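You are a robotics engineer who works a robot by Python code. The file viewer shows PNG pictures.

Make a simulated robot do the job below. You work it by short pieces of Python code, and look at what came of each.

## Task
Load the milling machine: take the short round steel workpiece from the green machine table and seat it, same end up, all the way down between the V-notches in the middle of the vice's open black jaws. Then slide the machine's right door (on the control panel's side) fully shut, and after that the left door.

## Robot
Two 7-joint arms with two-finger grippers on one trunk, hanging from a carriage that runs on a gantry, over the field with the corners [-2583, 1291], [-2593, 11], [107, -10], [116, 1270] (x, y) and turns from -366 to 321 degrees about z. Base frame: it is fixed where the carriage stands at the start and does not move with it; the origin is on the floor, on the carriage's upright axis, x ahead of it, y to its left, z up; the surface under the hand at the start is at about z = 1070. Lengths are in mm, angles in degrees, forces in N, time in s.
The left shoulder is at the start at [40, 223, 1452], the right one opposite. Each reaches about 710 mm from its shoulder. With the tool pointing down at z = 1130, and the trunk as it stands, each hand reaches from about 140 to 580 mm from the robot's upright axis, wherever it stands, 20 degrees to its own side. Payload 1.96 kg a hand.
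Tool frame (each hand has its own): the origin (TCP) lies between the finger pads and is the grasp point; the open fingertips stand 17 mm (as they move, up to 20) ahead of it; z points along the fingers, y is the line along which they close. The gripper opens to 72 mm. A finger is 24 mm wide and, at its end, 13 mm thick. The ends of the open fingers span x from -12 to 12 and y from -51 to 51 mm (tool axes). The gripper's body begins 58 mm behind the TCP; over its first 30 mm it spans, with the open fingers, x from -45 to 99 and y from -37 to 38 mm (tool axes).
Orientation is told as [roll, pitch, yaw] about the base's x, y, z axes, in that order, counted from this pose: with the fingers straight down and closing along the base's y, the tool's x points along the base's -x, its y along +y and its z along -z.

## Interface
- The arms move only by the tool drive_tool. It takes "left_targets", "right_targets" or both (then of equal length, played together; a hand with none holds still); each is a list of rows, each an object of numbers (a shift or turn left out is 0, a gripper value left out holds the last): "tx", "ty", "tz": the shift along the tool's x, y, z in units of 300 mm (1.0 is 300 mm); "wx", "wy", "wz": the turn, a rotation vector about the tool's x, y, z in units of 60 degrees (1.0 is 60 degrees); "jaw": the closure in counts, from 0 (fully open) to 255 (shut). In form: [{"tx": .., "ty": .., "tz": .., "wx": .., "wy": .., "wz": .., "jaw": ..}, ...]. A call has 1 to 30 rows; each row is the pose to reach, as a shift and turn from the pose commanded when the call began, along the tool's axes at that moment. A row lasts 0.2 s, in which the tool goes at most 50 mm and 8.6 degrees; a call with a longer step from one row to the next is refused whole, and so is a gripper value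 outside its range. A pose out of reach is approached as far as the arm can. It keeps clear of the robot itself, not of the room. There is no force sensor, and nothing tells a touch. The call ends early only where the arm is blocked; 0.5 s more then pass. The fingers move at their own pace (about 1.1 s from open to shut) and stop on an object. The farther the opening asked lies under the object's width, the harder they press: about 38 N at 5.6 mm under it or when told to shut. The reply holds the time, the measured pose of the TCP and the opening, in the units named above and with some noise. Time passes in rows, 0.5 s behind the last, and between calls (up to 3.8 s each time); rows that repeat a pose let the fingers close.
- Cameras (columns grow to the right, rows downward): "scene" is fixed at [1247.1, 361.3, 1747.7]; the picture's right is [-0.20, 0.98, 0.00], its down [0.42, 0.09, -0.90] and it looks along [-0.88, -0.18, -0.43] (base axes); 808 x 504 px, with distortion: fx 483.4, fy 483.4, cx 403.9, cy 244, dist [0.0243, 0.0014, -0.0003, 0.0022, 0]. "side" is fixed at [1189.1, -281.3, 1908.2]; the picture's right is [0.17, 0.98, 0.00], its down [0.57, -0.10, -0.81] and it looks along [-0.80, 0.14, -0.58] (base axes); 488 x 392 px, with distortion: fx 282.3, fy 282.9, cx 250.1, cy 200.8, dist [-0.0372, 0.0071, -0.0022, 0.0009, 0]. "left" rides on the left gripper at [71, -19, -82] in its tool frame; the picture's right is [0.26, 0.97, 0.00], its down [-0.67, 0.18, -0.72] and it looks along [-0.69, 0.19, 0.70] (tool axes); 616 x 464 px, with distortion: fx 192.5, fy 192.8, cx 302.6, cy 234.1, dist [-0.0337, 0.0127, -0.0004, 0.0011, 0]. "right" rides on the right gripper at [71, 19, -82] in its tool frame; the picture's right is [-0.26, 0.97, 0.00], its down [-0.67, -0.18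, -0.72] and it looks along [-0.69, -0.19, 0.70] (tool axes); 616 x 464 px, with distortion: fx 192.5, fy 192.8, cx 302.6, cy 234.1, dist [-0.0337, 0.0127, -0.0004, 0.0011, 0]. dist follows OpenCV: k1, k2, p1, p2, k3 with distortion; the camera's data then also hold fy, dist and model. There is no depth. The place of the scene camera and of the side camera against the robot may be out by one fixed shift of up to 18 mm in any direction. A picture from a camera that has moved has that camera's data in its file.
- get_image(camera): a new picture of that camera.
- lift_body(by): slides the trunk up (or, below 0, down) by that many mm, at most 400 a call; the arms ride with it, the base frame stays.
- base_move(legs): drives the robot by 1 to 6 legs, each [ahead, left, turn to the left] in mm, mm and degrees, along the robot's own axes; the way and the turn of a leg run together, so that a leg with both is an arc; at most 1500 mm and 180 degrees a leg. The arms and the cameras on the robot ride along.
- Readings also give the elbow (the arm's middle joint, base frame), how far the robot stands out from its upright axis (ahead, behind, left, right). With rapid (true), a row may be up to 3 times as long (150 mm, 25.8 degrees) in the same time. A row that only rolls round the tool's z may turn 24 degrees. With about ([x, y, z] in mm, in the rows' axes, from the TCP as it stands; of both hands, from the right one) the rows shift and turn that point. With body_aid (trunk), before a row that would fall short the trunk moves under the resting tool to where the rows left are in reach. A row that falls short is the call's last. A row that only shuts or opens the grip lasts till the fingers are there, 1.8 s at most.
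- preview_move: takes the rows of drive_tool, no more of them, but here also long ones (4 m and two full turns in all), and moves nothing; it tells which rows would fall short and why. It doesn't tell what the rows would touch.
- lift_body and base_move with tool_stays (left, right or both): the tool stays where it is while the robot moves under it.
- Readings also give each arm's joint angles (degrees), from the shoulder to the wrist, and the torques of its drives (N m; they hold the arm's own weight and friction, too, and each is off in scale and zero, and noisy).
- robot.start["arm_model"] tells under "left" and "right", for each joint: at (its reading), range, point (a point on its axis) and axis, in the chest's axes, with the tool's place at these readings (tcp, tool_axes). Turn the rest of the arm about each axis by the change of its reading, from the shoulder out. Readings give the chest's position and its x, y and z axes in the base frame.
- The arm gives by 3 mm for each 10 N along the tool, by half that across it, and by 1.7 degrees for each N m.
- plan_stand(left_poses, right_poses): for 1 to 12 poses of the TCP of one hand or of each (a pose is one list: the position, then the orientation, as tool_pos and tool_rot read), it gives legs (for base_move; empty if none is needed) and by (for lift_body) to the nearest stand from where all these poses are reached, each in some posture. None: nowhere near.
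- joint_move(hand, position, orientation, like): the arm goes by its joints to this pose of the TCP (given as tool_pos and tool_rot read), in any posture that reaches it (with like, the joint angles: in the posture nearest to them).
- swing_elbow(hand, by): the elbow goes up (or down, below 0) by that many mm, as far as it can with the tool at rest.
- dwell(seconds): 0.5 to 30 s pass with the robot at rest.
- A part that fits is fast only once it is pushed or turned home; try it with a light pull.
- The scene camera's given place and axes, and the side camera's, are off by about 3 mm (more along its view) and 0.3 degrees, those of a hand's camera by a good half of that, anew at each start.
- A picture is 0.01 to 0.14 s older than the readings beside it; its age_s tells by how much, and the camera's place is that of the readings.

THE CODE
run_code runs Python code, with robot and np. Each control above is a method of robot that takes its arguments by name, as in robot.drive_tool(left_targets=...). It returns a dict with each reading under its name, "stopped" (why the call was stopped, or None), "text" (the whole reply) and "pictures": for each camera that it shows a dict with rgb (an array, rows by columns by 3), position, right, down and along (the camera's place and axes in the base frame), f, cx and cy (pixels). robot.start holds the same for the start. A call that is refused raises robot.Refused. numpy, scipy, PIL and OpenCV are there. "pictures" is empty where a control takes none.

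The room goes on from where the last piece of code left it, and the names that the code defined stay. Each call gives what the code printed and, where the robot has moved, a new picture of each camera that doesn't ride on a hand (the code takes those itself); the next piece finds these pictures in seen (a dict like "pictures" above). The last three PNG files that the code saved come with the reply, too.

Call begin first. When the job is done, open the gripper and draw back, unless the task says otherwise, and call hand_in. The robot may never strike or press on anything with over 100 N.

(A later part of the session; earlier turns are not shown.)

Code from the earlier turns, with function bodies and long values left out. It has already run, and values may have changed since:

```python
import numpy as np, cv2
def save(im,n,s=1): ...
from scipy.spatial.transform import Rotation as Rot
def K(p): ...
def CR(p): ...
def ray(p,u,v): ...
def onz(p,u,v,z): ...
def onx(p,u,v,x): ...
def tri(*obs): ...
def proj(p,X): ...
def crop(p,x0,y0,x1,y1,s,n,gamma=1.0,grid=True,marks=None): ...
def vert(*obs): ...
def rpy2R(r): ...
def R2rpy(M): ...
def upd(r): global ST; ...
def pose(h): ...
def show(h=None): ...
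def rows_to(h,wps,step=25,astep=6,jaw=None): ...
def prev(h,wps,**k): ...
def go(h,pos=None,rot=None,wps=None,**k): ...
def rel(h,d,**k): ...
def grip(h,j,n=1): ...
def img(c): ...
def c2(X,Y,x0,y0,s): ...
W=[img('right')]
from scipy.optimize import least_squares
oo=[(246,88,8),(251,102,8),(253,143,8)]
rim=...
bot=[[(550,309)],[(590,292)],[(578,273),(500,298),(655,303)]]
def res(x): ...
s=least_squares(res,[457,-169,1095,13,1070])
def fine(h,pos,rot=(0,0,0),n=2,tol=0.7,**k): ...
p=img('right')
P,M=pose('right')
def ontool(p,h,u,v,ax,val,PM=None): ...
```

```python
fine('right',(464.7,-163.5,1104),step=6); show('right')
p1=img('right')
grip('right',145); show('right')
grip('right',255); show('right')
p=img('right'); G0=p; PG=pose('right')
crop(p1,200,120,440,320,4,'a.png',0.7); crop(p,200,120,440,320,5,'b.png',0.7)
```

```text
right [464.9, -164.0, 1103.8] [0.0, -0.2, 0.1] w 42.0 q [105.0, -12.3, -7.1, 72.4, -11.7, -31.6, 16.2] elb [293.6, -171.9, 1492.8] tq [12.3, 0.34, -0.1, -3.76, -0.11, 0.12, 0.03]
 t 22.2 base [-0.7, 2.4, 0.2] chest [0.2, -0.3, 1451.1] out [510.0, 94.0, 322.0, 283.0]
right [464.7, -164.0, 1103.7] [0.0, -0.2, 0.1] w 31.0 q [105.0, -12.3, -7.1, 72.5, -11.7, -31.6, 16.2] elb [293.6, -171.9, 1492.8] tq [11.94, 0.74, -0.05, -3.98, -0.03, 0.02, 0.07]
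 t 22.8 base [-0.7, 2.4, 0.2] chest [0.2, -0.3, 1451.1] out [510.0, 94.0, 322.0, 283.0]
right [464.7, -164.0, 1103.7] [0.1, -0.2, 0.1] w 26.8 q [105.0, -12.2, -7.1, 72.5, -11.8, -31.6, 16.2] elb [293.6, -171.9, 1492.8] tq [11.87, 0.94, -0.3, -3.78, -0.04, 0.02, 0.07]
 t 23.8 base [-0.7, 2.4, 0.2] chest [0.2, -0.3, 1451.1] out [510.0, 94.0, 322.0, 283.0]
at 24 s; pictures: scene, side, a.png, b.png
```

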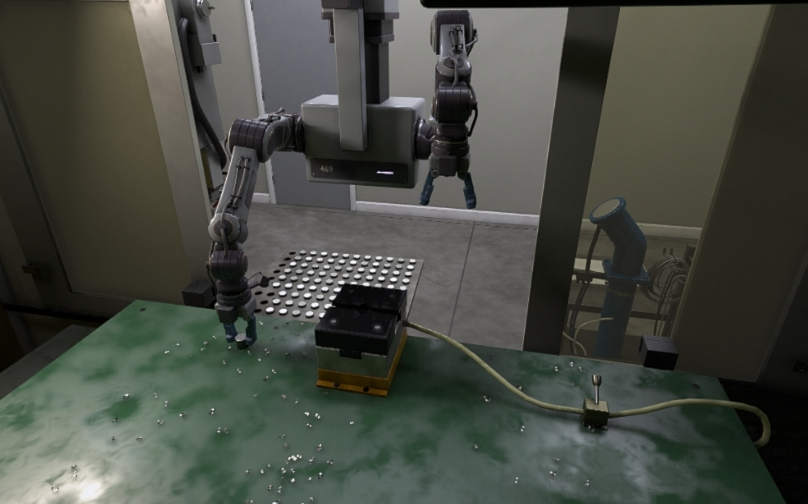

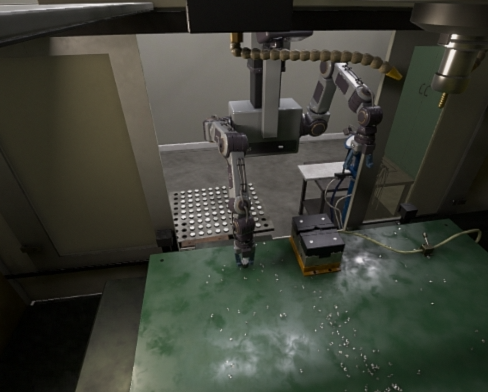

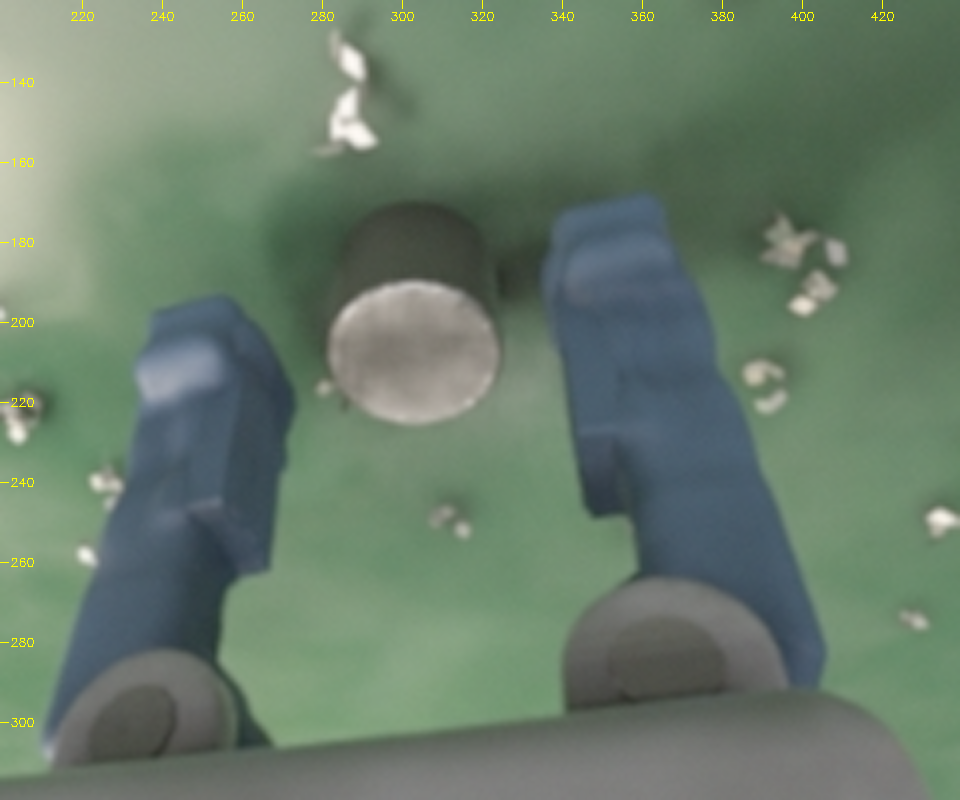

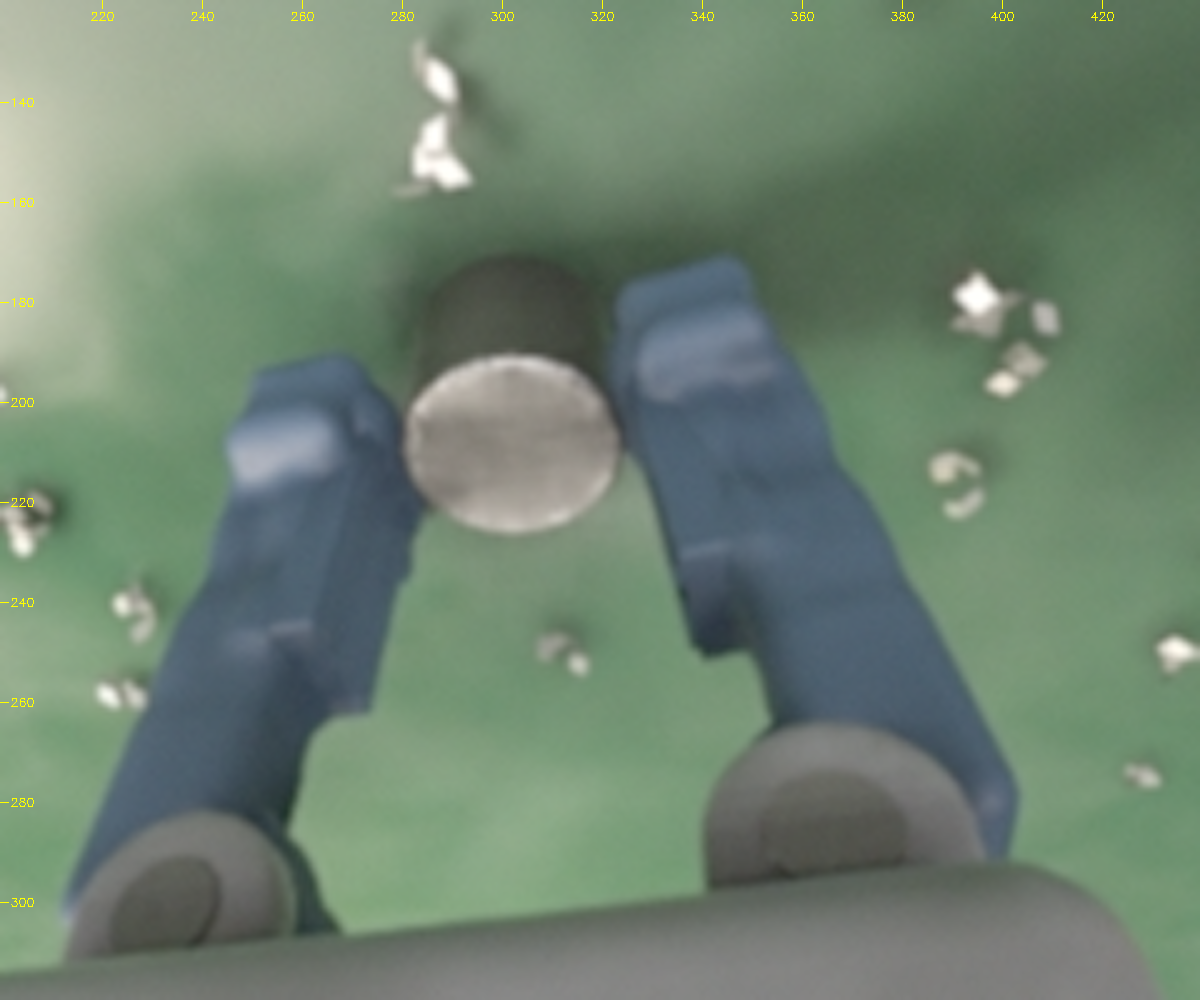

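```python
rel('right',(0,0,20),step=6); show('right'); p1=img('right')
go('right',(455,-150,1290),(0,0,0),step=20); show('right'); p=img('right')
crop(p1,240,140,380,260,6,'a.png',0.7); crop(p,240,140,380,260,6,'b.png',0.7)
```

```text
right [463.7, -164.3, 1124.3] [0.1, -0.2, 0.1] w 26.8 q [109.0, -12.5, -6.7, 75.6, -12.3, -32.4, 16.2] elb [290.0, -170.2, 1505.0] tq [12.67, 0.61, -0.11, -3.96, -0.07, -0.01, 0.07]
 t 25.2 base [-0.7, 2.4, 0.2] chest [0.2, -0.3, 1451.1] out [509.0, 94.0, 322.0, 283.0]
right [455.2, -149.4, 1291.0] [0.0, 0.2, 0.0] w 26.8 q [137.3, -12.5, -2.1, 87.4, -16.1, -48.5, 19.1] elb [234.1, -169.0, 1617.8] tq [10.67, 2.91, -0.5, -5.36, -0.04, 0.0, 0.09]
 t 27.6 base [-0.7, 2.4, 0.2] chest [0.2, -0.3, 1451.1] out [502.0, 94.0, 322.0, 283.0]
at 28 s; pictures: scene, side, a.png, b.png
```

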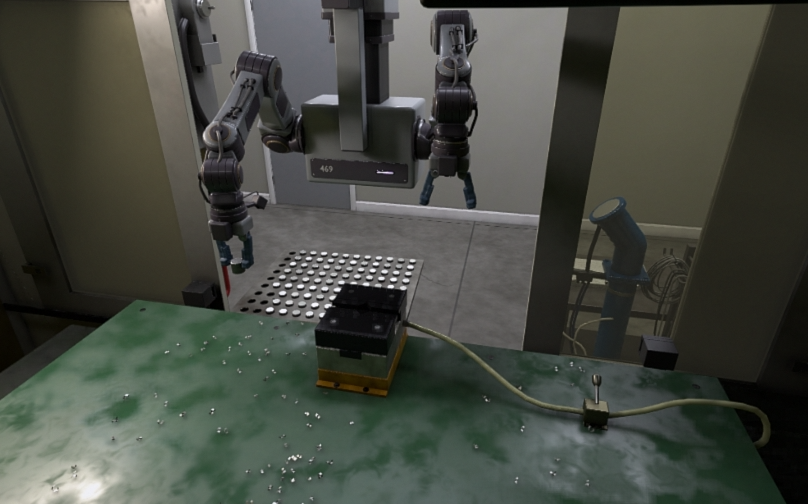

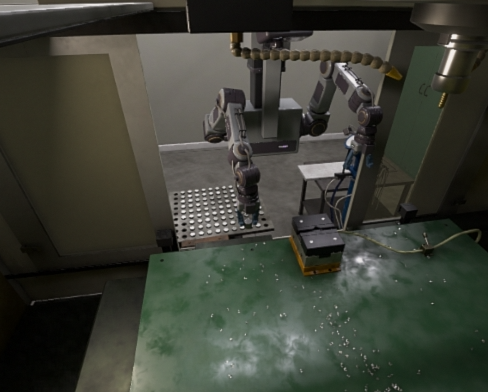

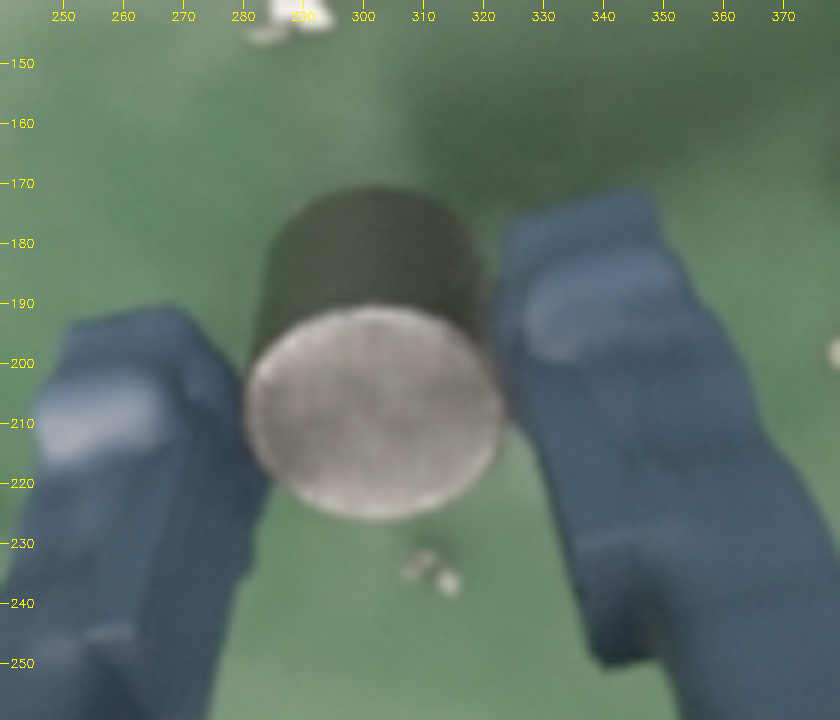

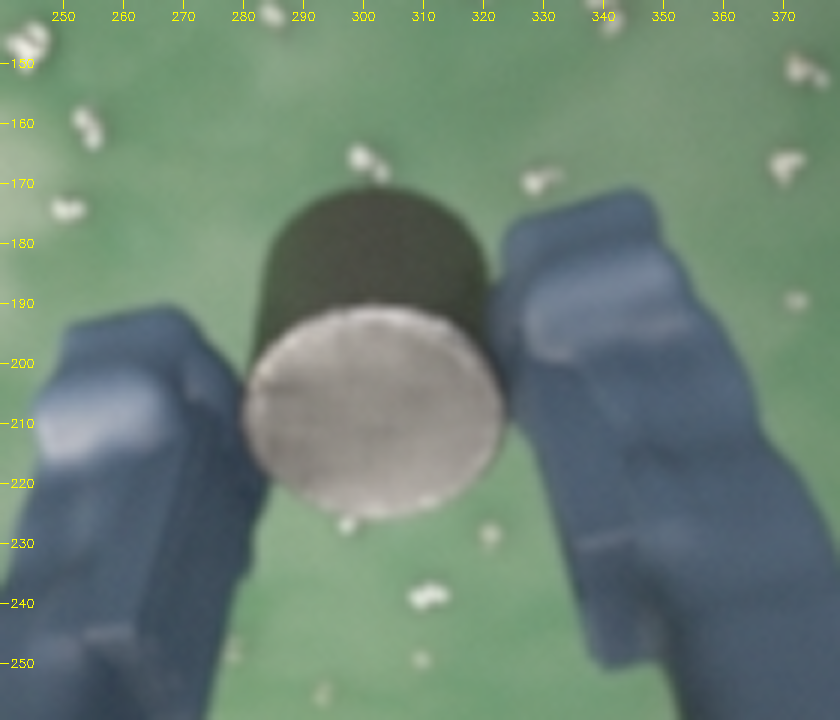

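```python
r=upd(robot.base_move(legs=[[0,110,0]])); print(r['text'][:300]); show()
prev('right',[((448,117,1290),(0,0,0)),((448,117,1220),(0,0,0))])
```

```text
t: 29.0
left_tool_pos: [369.1, 379.7, 1420.3]
left_tool_rot: [-0.2, -0.3, 0.2]
left_width: 72.2
left_joint angles: [168.6, 1.4, -8.5, 107.4, -1.0, -60.8, -7.6]
left_joint torques: [9.12, -1.3, 0.93, -5.49, 0.12, 0.01, 0.06]
left_elbow: [115.0, 343.1, 1700.8]
right_tool_pos: [456.1, -39.5, 1290.1]
ri
left [369.1, 379.7, 1420.3] [-0.2, -0.3, 0.2] w 72.2 q [168.6, 1.4, -8.5, 107.4, -1.0, -60.8, -7.6] elb [115.0, 343.1, 1700.8] tq [9.12, -1.3, 0.93, -5.49, 0.12, 0.01, 0.06]
right [456.1, -39.5, 1290.1] [0.0, 0.1, 0.1] w 26.8 q [137.3, -12.5, -2.1, 87.4, -16.1, -48.5, 19.0] elb [232.6, -57.5, 1621.3] tq [11.34, 1.92, -0.47, -5.03, -0.06, 0.01, 0.05]
 t 29.0 base [-0.1, 108.7, 0.0] chest [-0.1, 108.9, 1450.7] out [502.0, 94.0, 321.0, 283.0]
every row is in reach
at 29 s; pictures: scene, side
```

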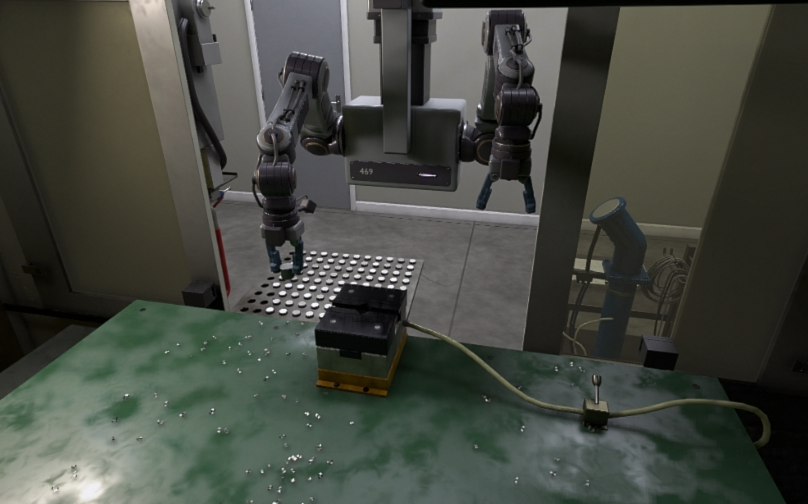

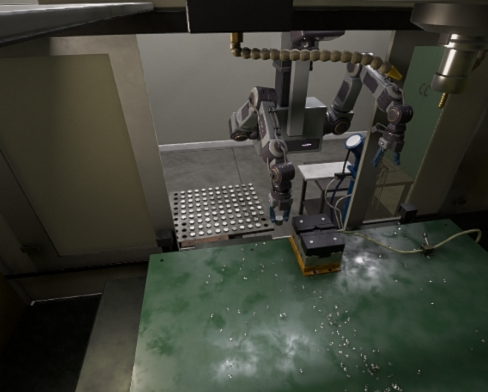

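```python
go('right',(448,117,1290),(0,0,0),step=20); N=[img('right')]; show('right')
go('right',(490,117,1248),(0,0,0),step=12); N.append(img('right')); show('right')
for p,n in zip(N,'ab'):
    crop(p,180,40,440,240,5,n+'.png',0.55,marks=proj(p,[[426.7,117.4,1200],[469.6,117.8,1200],[439,44.6,1200],[455.8,44.7,1200],[440,189,1200],[457.3,189,1200]]))
```

```text
right [448.3, 118.5, 1290.4] [-0.1, 0.1, 0.1] w 26.8 q [125.6, -17.4, 36.8, 65.9, 37.0, -54.8, 3.8] elb [251.3, -15.5, 1575.8] tq [10.97, 5.1, 3.19, -5.04, -0.14, 0.09, 0.12]
 t 32.0 base [-0.1, 109.1, 0.0] chest [-0.1, 109.3, 1450.7] out [493.0, 94.0, 321.0, 287.0]
right [490.9, 116.4, 1247.1] [0.0, -0.1, 0.2] w 26.8 q [111.5, -23.4, 24.6, 45.5, 31.8, -61.0, 1.8] elb [268.8, 4.1, 1510.8] tq [11.96, 2.68, 1.48, -5.7, -0.15, -0.04, 0.08]
 t 33.6 base [-0.2, 109.1, 0.0] chest [-0.1, 109.3, 1450.7] out [535.0, 94.0, 322.0, 290.0]
at 34 s; pictures: scene, side, a.png, b.png
```

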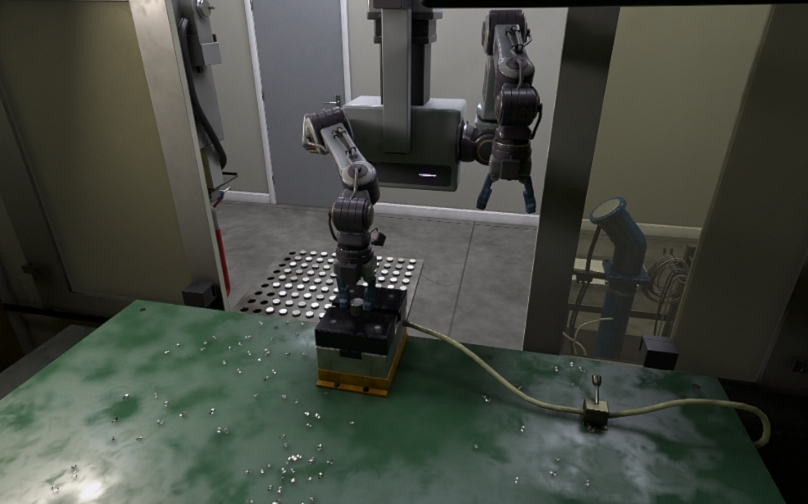

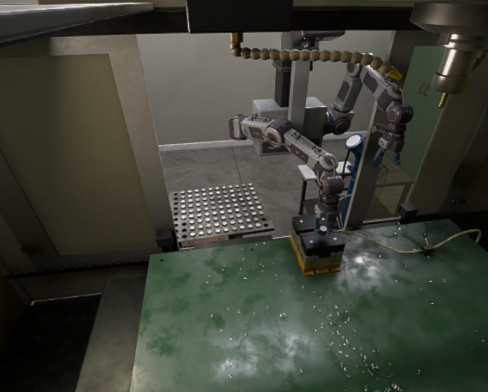

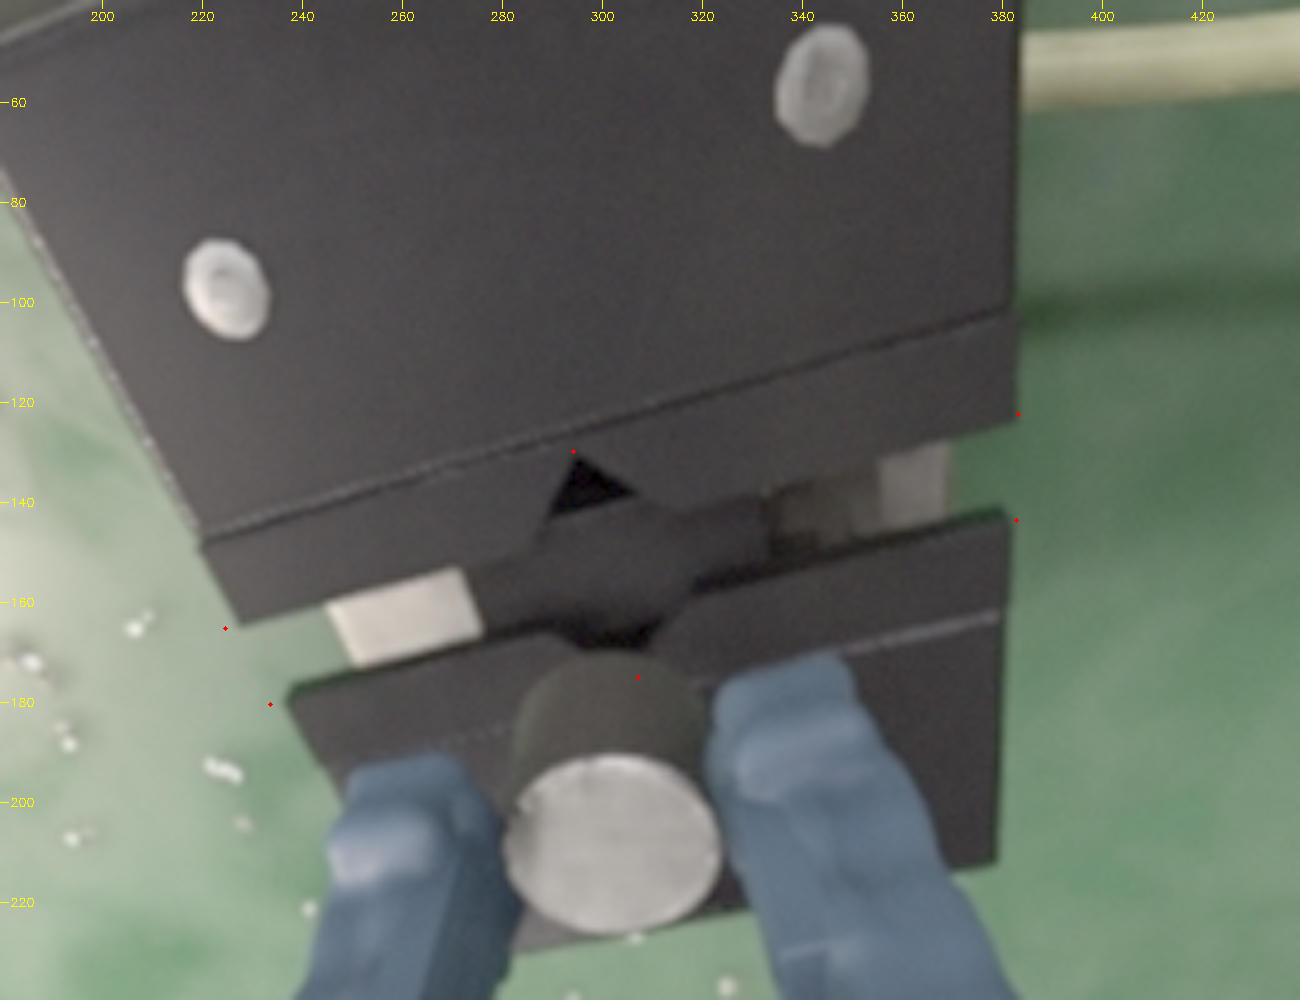

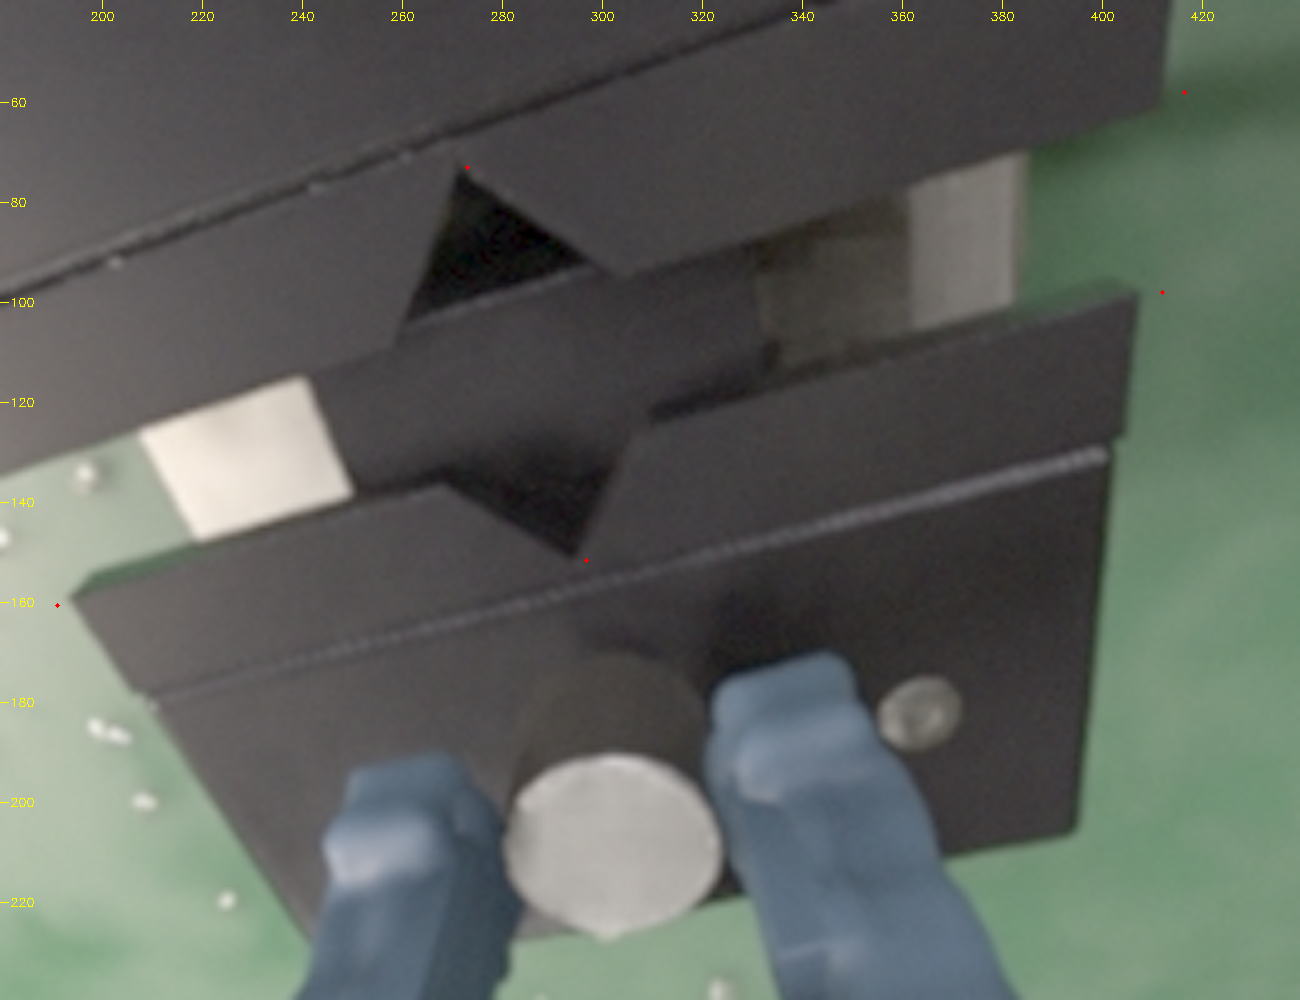

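```python
o=(180,40,5)
print('na',tri((N[0],*c2(576,455,*o)),(N[1],*c2(459,170,*o))))
print('f-',tri((N[0],*c2(286,698,*o)),(N[1],*c2(70,597,*o))))
print('f+',tri((N[0],*c2(1013,521,*o)),(N[1],*c2(1139,293,*o))))
print('n+',tri((N[0],*c2(1016,421,*o)),(N[1],*c2(1163,104,*o))))
for z in (1200,1198,1196): print(z,onz(N[1],*c2(459,170,*o),z),onz(N[1],*c2(578,557,*o),z))
fine('right',(448,116,1242),step=8); show('right'); p=img('right'); N.append(p); PN=pose('right')
crop(p,180,110,420,270,6,'a.png',0.55)
```

```text
na (array([ 426.4,  117.5, 1203.7]), [0.5, 0.5])
f- (array([ 454. ,   50.1, 1203.7]), [0.4, 0.4])
f+ (array([ 458.1,  188.6, 1196.8]), [0.9, 0.9])
n+ (array([ 441. ,  188.4, 1198.4]), [0.8, 0.8])
1200 [ 426.7  116.4 1200. ] [ 468.9  116.9 1200. ]
1198 [ 426.8  116.2 1198. ] [ 469.7  116.6 1198. ]
1196 [ 426.9  115.9 1196. ] [ 470.4  116.3 1196. ]
right [447.8, 114.6, 1241.4] [-0.1, -0.1, -0.3] w 26.8 q [117.8, -16.9, 38.5, 65.0, 40.9, -47.0, 1.4] elb [266.5, -20.2, 1545.6] tq [11.31, 3.57, 3.68, -4.87, -0.11, 0.1, 0.08]
 t 35.8 base [-0.2, 109.1, 0.0] chest [-0.1, 109.3, 1450.8] out [492.0, 94.0, 322.0, 286.0]
at 36 s; pictures: scene, side, a.png
```

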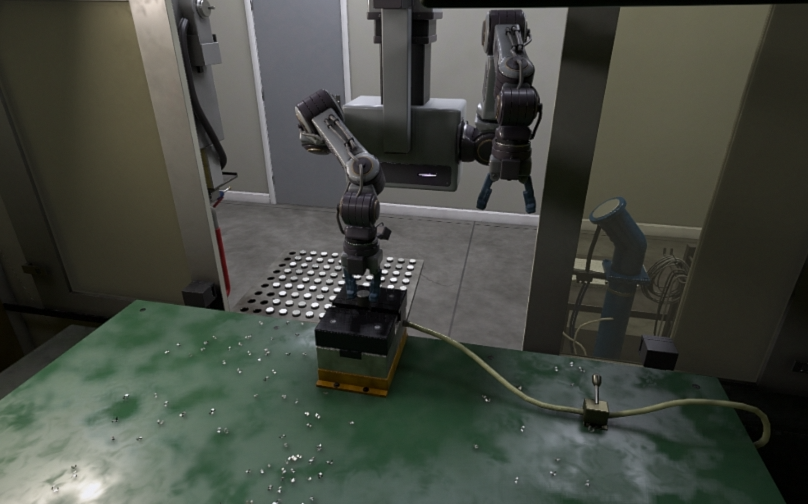

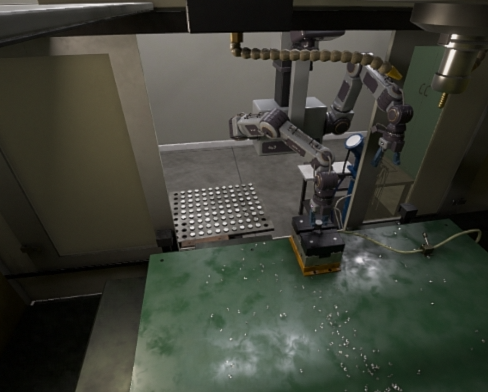

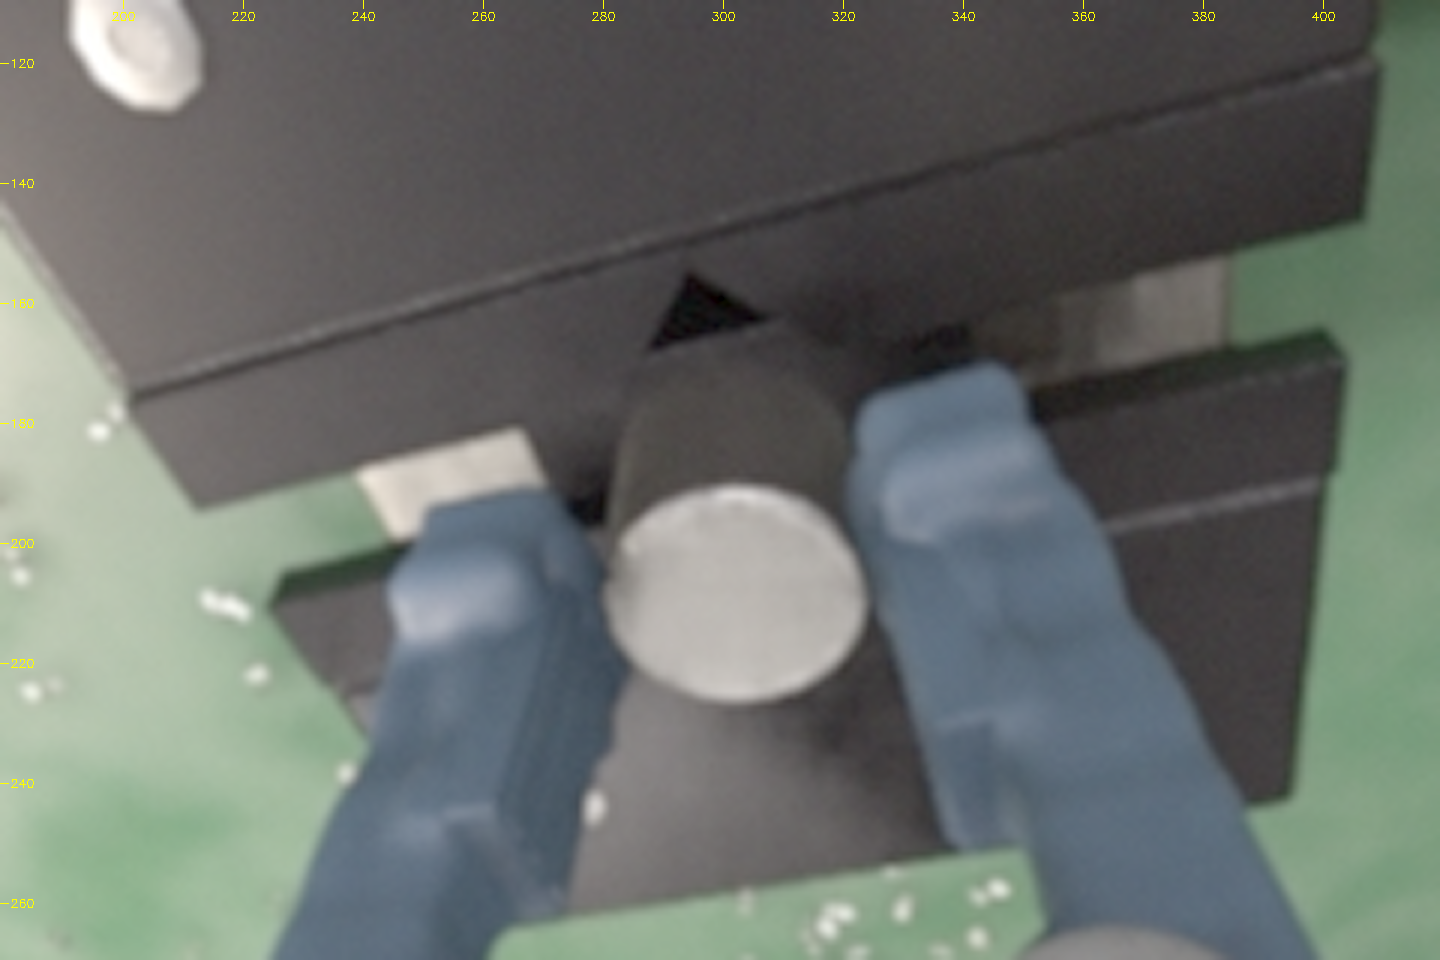

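```python
o5=(180,110,6)
A={'n-':(198,510),'n+':(1364,219),'f-':(269,603),'f+':(1347,361),'na':(690,270)}
print('na',tri((N[0],*c2(576,455,*o)),(N[1],*c2(459,170,*o)),(p,*c2(*A['na'],*o5))))
print('f-',tri((N[0],*c2(286,698,*o)),(N[1],*c2(70,597,*o)),(p,*c2(*A['f-'],*o5))))
print('f+',tri((N[0],*c2(1013,521,*o)),(N[1],*c2(1139,293,*o)),(p,*c2(*A['f+'],*o5))))
print('n+',tri((N[0],*c2(1016,421,*o)),(N[1],*c2(1163,104,*o)),(p,*c2(*A['n+'],*o5))))
for z in (1201,1199,1197):
    Q={k:onz(p,*c2(*v,*o5),z) for k,v in A.items()}
    print(z,Q,'ctr',np.mean([Q[k] for k in ('n-','n+','f-','f+')],0),'W',Q['n+'][1]-Q['n-'][1],Q['f+'][1]-Q['f-'][1])
rimp=[(606,595),(738,484),(869,592),(737,703),(645,520),(830,516),(645,670),(830,672)]
def circ(p,pts,o,z):
    P=np.array([onz(p,*c2(X,Y,*o),z)[:2] for X,Y in pts])
    return least_squares(lambda x:np.hypot(*(P-x[:2]).T)-x[2],[*P.mean(0),13]).x
for dz in (7,9,11): print(dz,circ(p,rimp,o5,PN[0][2]-dz))
```

```text
na (array([ 427.2,  117. , 1196.8]), [1.1, 1.1, 1.1])
f- (array([ 456.2,   46.2, 1196.5]), [0.9, 1.1, 0.9])
f+ (array([ 458.8,  189.6, 1194.6]), [0.9, 1.0, 0.5])
n+ (array([ 441.6,  189.8, 1195. ]), [1.0, 0.8, 0.6])
1201 {'n-': array([ 436.8,   49.6, 1201. ]), 'n+': array([ 438.1,  187.6, 1201. ]), 'f-': array([ 452.4,   50.2, 1201. ]), 'f+': array([ 454.4,  187.3, 1201. ]), 'na': array([ 424.7,  118.4, 1201. ])} ctr [ 445.4  118.7 1201. ] W 137.99216251513639 137.14465557443935
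1199 {'n-': array([ 437.8,   48.2, 1199. ]), 'n+': array([ 439.1,  188.5, 1199. ]), 'f-': array([ 453.7,   48.8, 1199. ]), 'f+': array([ 455.7,  188.2, 1199. ]), 'na': array([ 425.5,  118.1, 1199. ])} ctr [ 446.6  118.4 1199. ] W 140.25062671342013 139.3892489553631
1197 {'n-': array([ 438.8,   46.8, 1197. ]), 'n+': array([ 440.1,  189.3, 1197. ]), 'f-': array([ 454.9,   47.3, 1197. ]), 'f+': array([ 457.,  189., 1197.]), 'na': array([ 426.3,  117.8, 1197. ])} ctr [ 447.7  118.1 1197. ] W 142.50909091170388 141.63384233628682
7 [443.9 118.5  13.1]
9 [445.5 118.   13.4]
11 [447.  117.6  13.7]
at 36 s; pictures: none, as the robot has not moved
```

```python
wp=[((440,330,1330),(0,0,-45)),((467,250,1240),(0,0,-90))]
r=prev('left',wp)
if 'every row' in r['text']:
    go('left',wps=wp); show(); q=img('left'); u,v=proj(q,[448,117,1205])[0]; print(q['position'],u,v)
    x0,y0=int(u)-60,int(v)-50
    crop(q,x0,y0,x0+120,y0+100,10,'a.png',0.55); save(q['rgb'],'b.png',2)
```

```text
every row is in reach
left [466.7, 248.3, 1238.1] [0.1, 0.1, -90.1] w 72.2 q [127.5, -16.5, -6.6, 82.0, -21.0, -43.2, -66.3] elb [254.6, 260.5, 1580.9] tq [14.89, 2.52, -0.18, -4.65, 0.1, -0.03, 0.1]
right [447.8, 114.7, 1241.2] [-0.1, -0.1, -0.3] w 26.8 q [117.8, -16.8, 38.5, 65.0, 40.9, -47.0, 1.4] elb [265.9, -21.6, 1545.6] tq [11.46, 4.33, 3.36, -4.89, -0.03, 0.03, 0.12]
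 t 39.7 base [-0.2, 109.1, 0.0] chest [-0.1, 109.3, 1450.8] out [519.0, 94.0, 286.0, 286.0]
[ 447.6  319.3 1320.9] 257.2027465492443 281.08842876456583
at 40 s; pictures: scene, side, a.png, b.png
```

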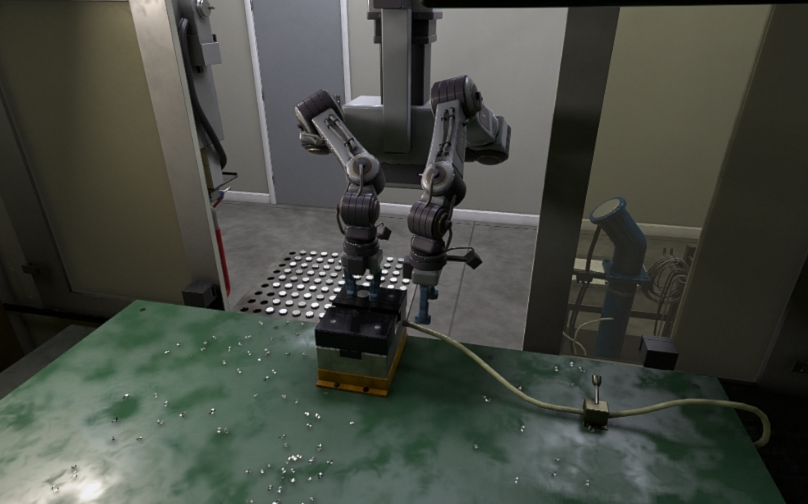

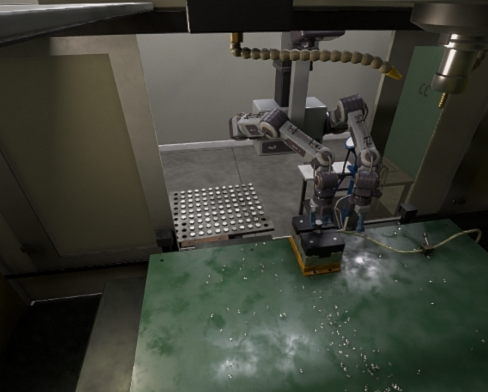

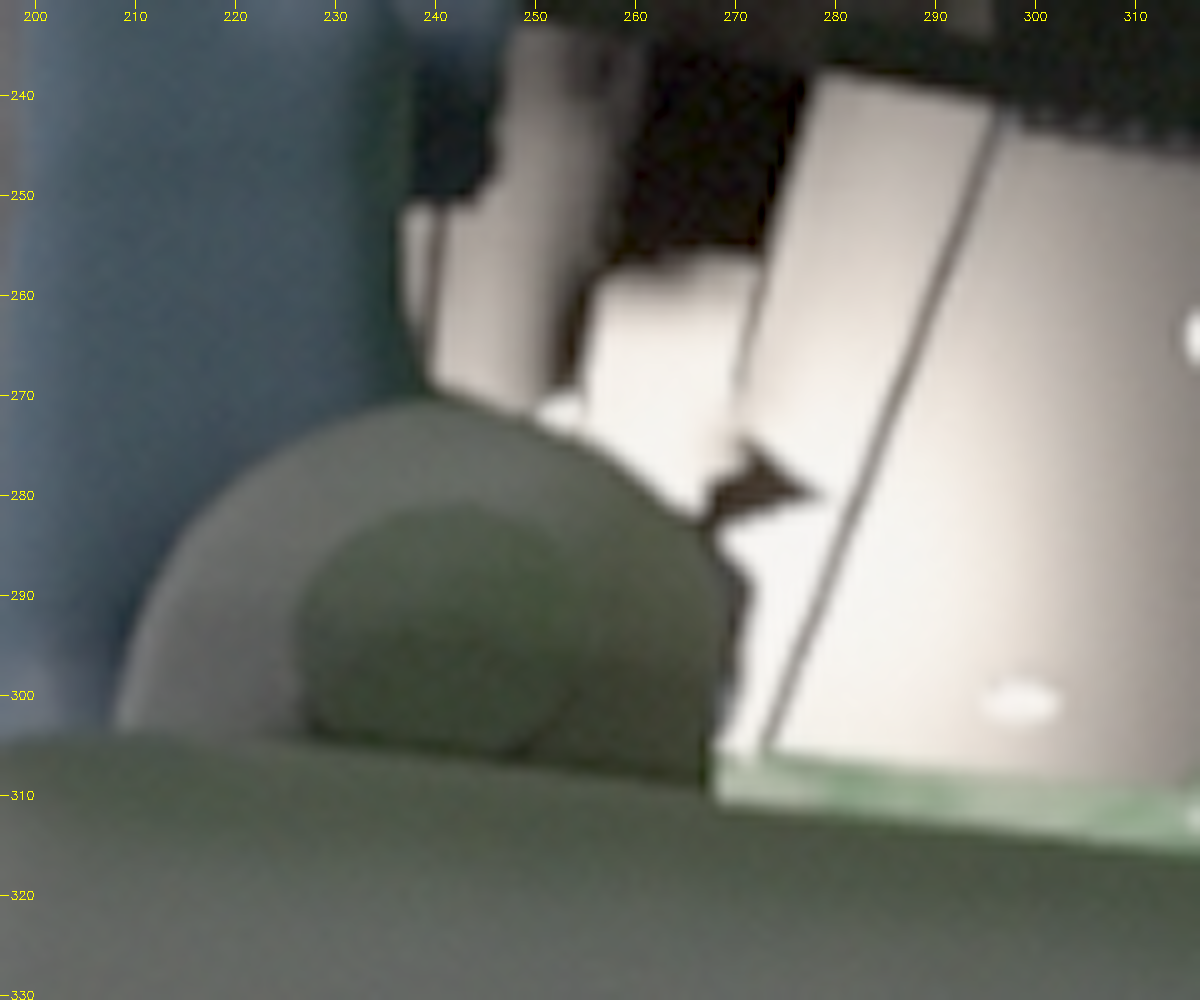

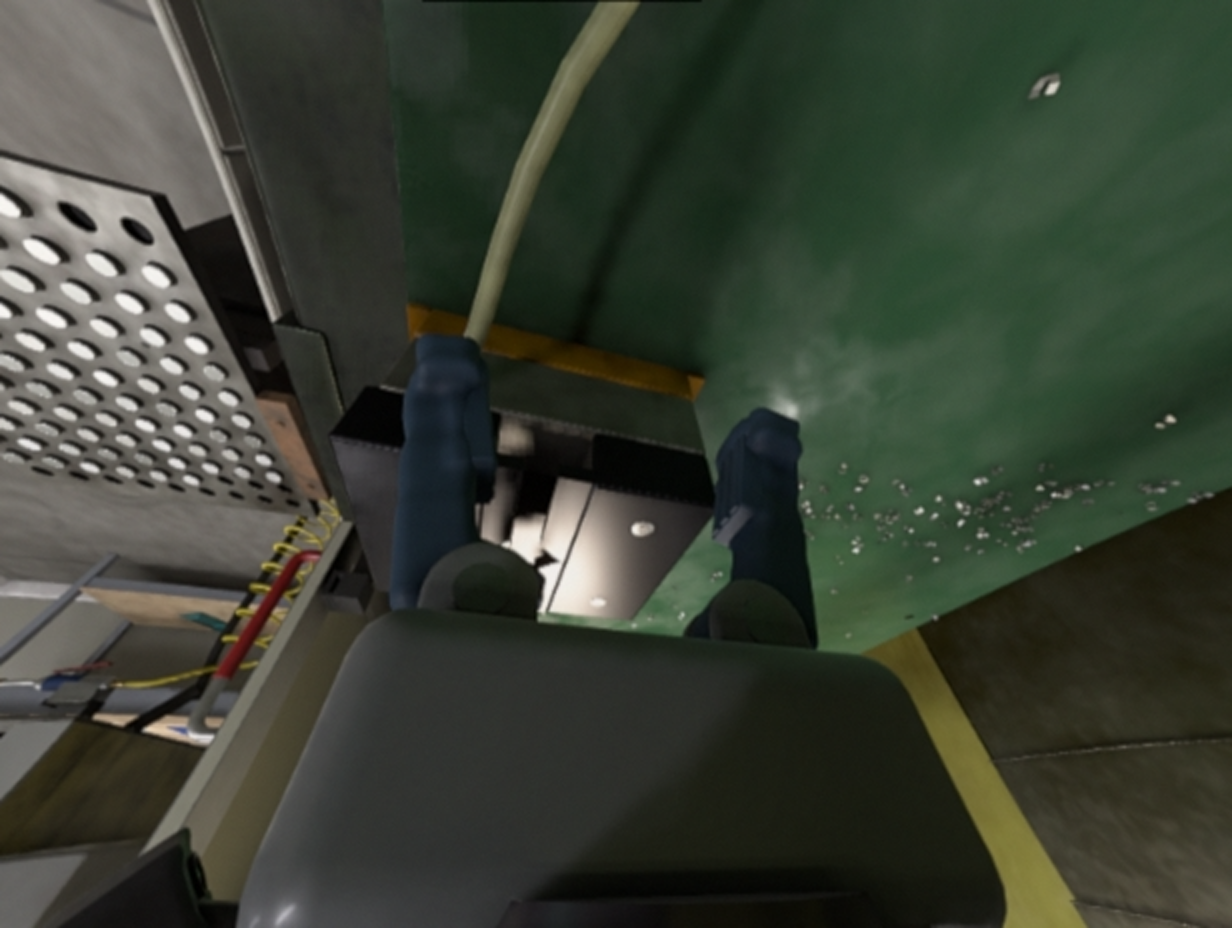

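```python
CAM={'left':np.array([71,-19,-82.]),'right':np.array([71,19,-82.])}
M=Rot.from_euler('x',-25,degrees=True).as_matrix()@rpy2R((0,0,-100))
T=np.array([448,312,1292])-M@CAM['left']; print(T)
r=prev('left',[(T,M)])
if 'every row' in r['text']:
    go('left',T,M,step=12,astep=4); show(); q=img('left'); u,v=proj(q,[448,117,1205])[0]; print(q['position'],u,v)
    x0,y0=int(u)-60,int(v)-50; oq=(x0,y0,10)
    crop(q,x0,y0,x0+120,y0+100,10,'a.png',0.7)
```

```text
[ 454.4  211.  1248.6]
every row is in reach
left [454.2, 211.1, 1251.6] [4.6, -24.5, -100.9] w 72.2 q [127.9, -2.2, -0.2, 87.0, -32.9, -35.3, -77.6] elb [266.0, 323.3, 1587.3] tq [14.57, 1.29, 1.69, -4.08, -0.59, 0.24, 0.03]
right [447.8, 114.6, 1241.3] [-0.1, -0.1, -0.3] w 26.8 q [117.9, -16.8, 38.6, 65.1, 40.9, -47.1, 1.4] elb [267.4, -19.9, 1545.2] tq [11.16, 3.36, 3.26, -5.05, -0.04, 0.08, 0.08]
 t 41.6 base [-0.1, 109.1, 0.0] chest [-0.2, 110.1, 1449.9] out [508.0, 94.0, 275.0, 286.0]
[ 446.9  312.5 1294.8] 291.777722670387 216.17567504298677
at 42 s; pictures: scene, side, a.png
```

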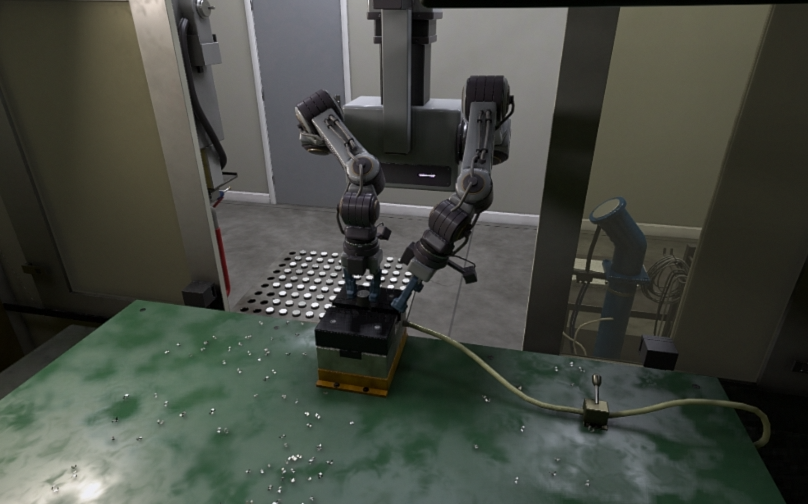

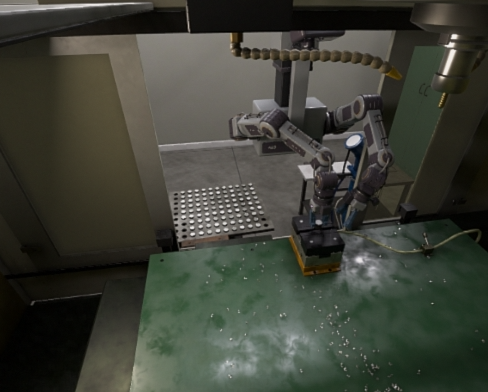

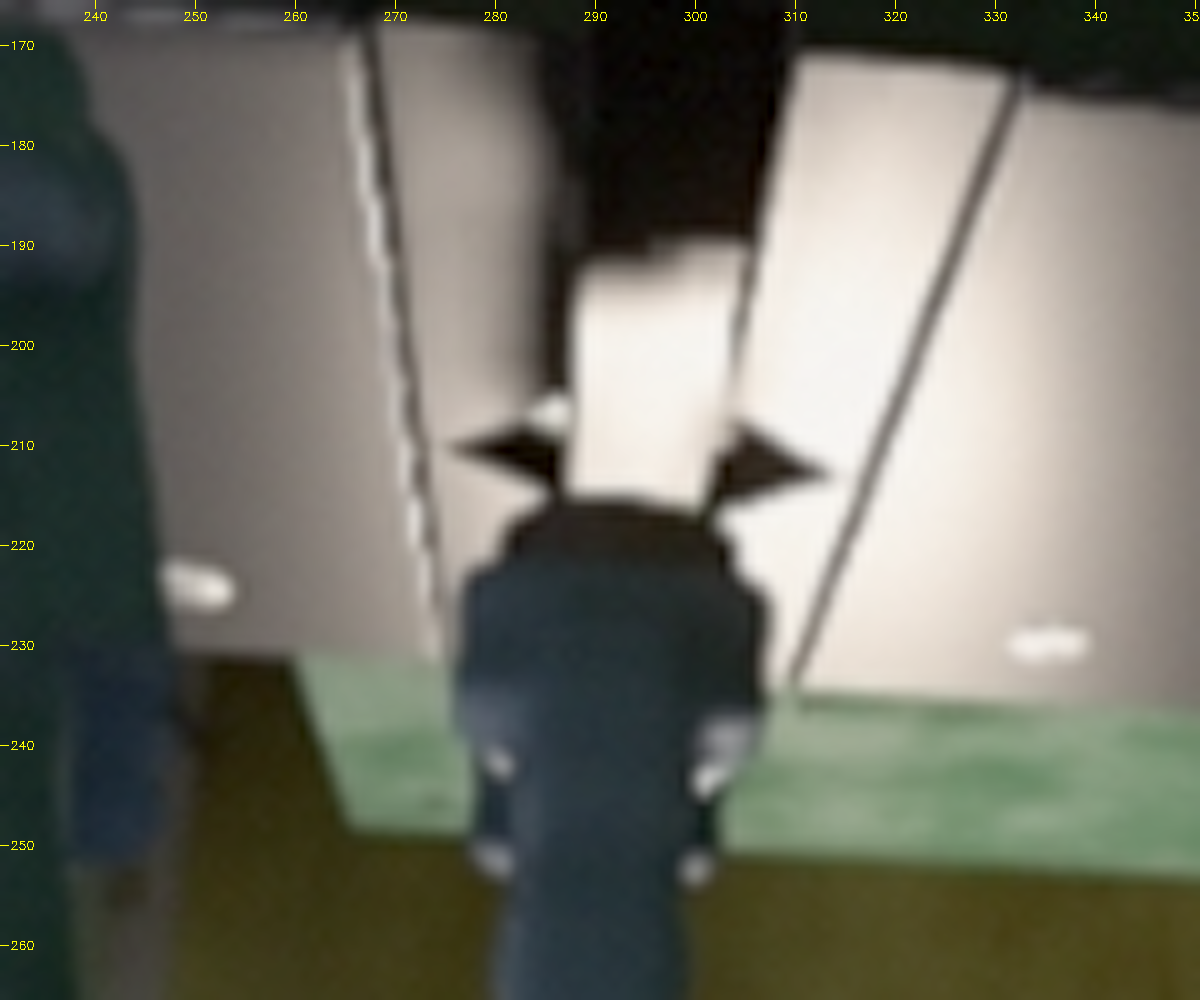

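```python
def ony(p,u,v,y):
    o,d=ray(p,u,v); return o+d*(y-o[1])/d[1]
for n,(X,Y) in dict(na=(440,448),fa=(840,476),wl=(499,552),wr=(735,565),fl=(460,620),fr=(770,630)).items(): print(n,ony(q,*c2(X,Y,*oq),117.5 if n[0]!='f' or n=='fa' else 138))
print('bottom',ony(q,*c2(620,496,*oq),131))
```

```text
na [ 428.4  117.5 1199.5]
fa [ 473.3  117.5 1199.5]
wl [ 435.9  117.5 1211.6]
wr [ 461.8  117.5 1211.2]
fl [ 433.8  138.  1227.7]
fr [ 463.9  138.  1226.7]
bottom [ 448.6  131.  1210.2]
at 42 s; pictures: none, as the robot has not moved
```

```python
rel('right',(2.1,0.3,-7.5),step=3); show('right')
q=img('left'); p=img('right')
crop(q,oq[0],oq[1],oq[0]+120,oq[1]+100,10,'a.png',0.7); crop(p,180,110,420,270,6,'b.png',0.5)
```

```text
right [447.8, 116.1, 1233.6] [-0.1, 0.0, -0.3] w 26.8 q [116.6, -17.3, 37.9, 64.0, 40.5, -46.7, 1.4] elb [271.7, -20.9, 1539.6] tq [11.32, 4.18, 3.41, -5.15, -0.12, 0.09, 0.01]
 t 42.5 base [-0.1, 109.1, 0.0] chest [-0.2, 110.1, 1449.9] out [507.0, 94.0, 275.0, 286.0]
at 42 s; pictures: scene, side, a.png, b.png
```

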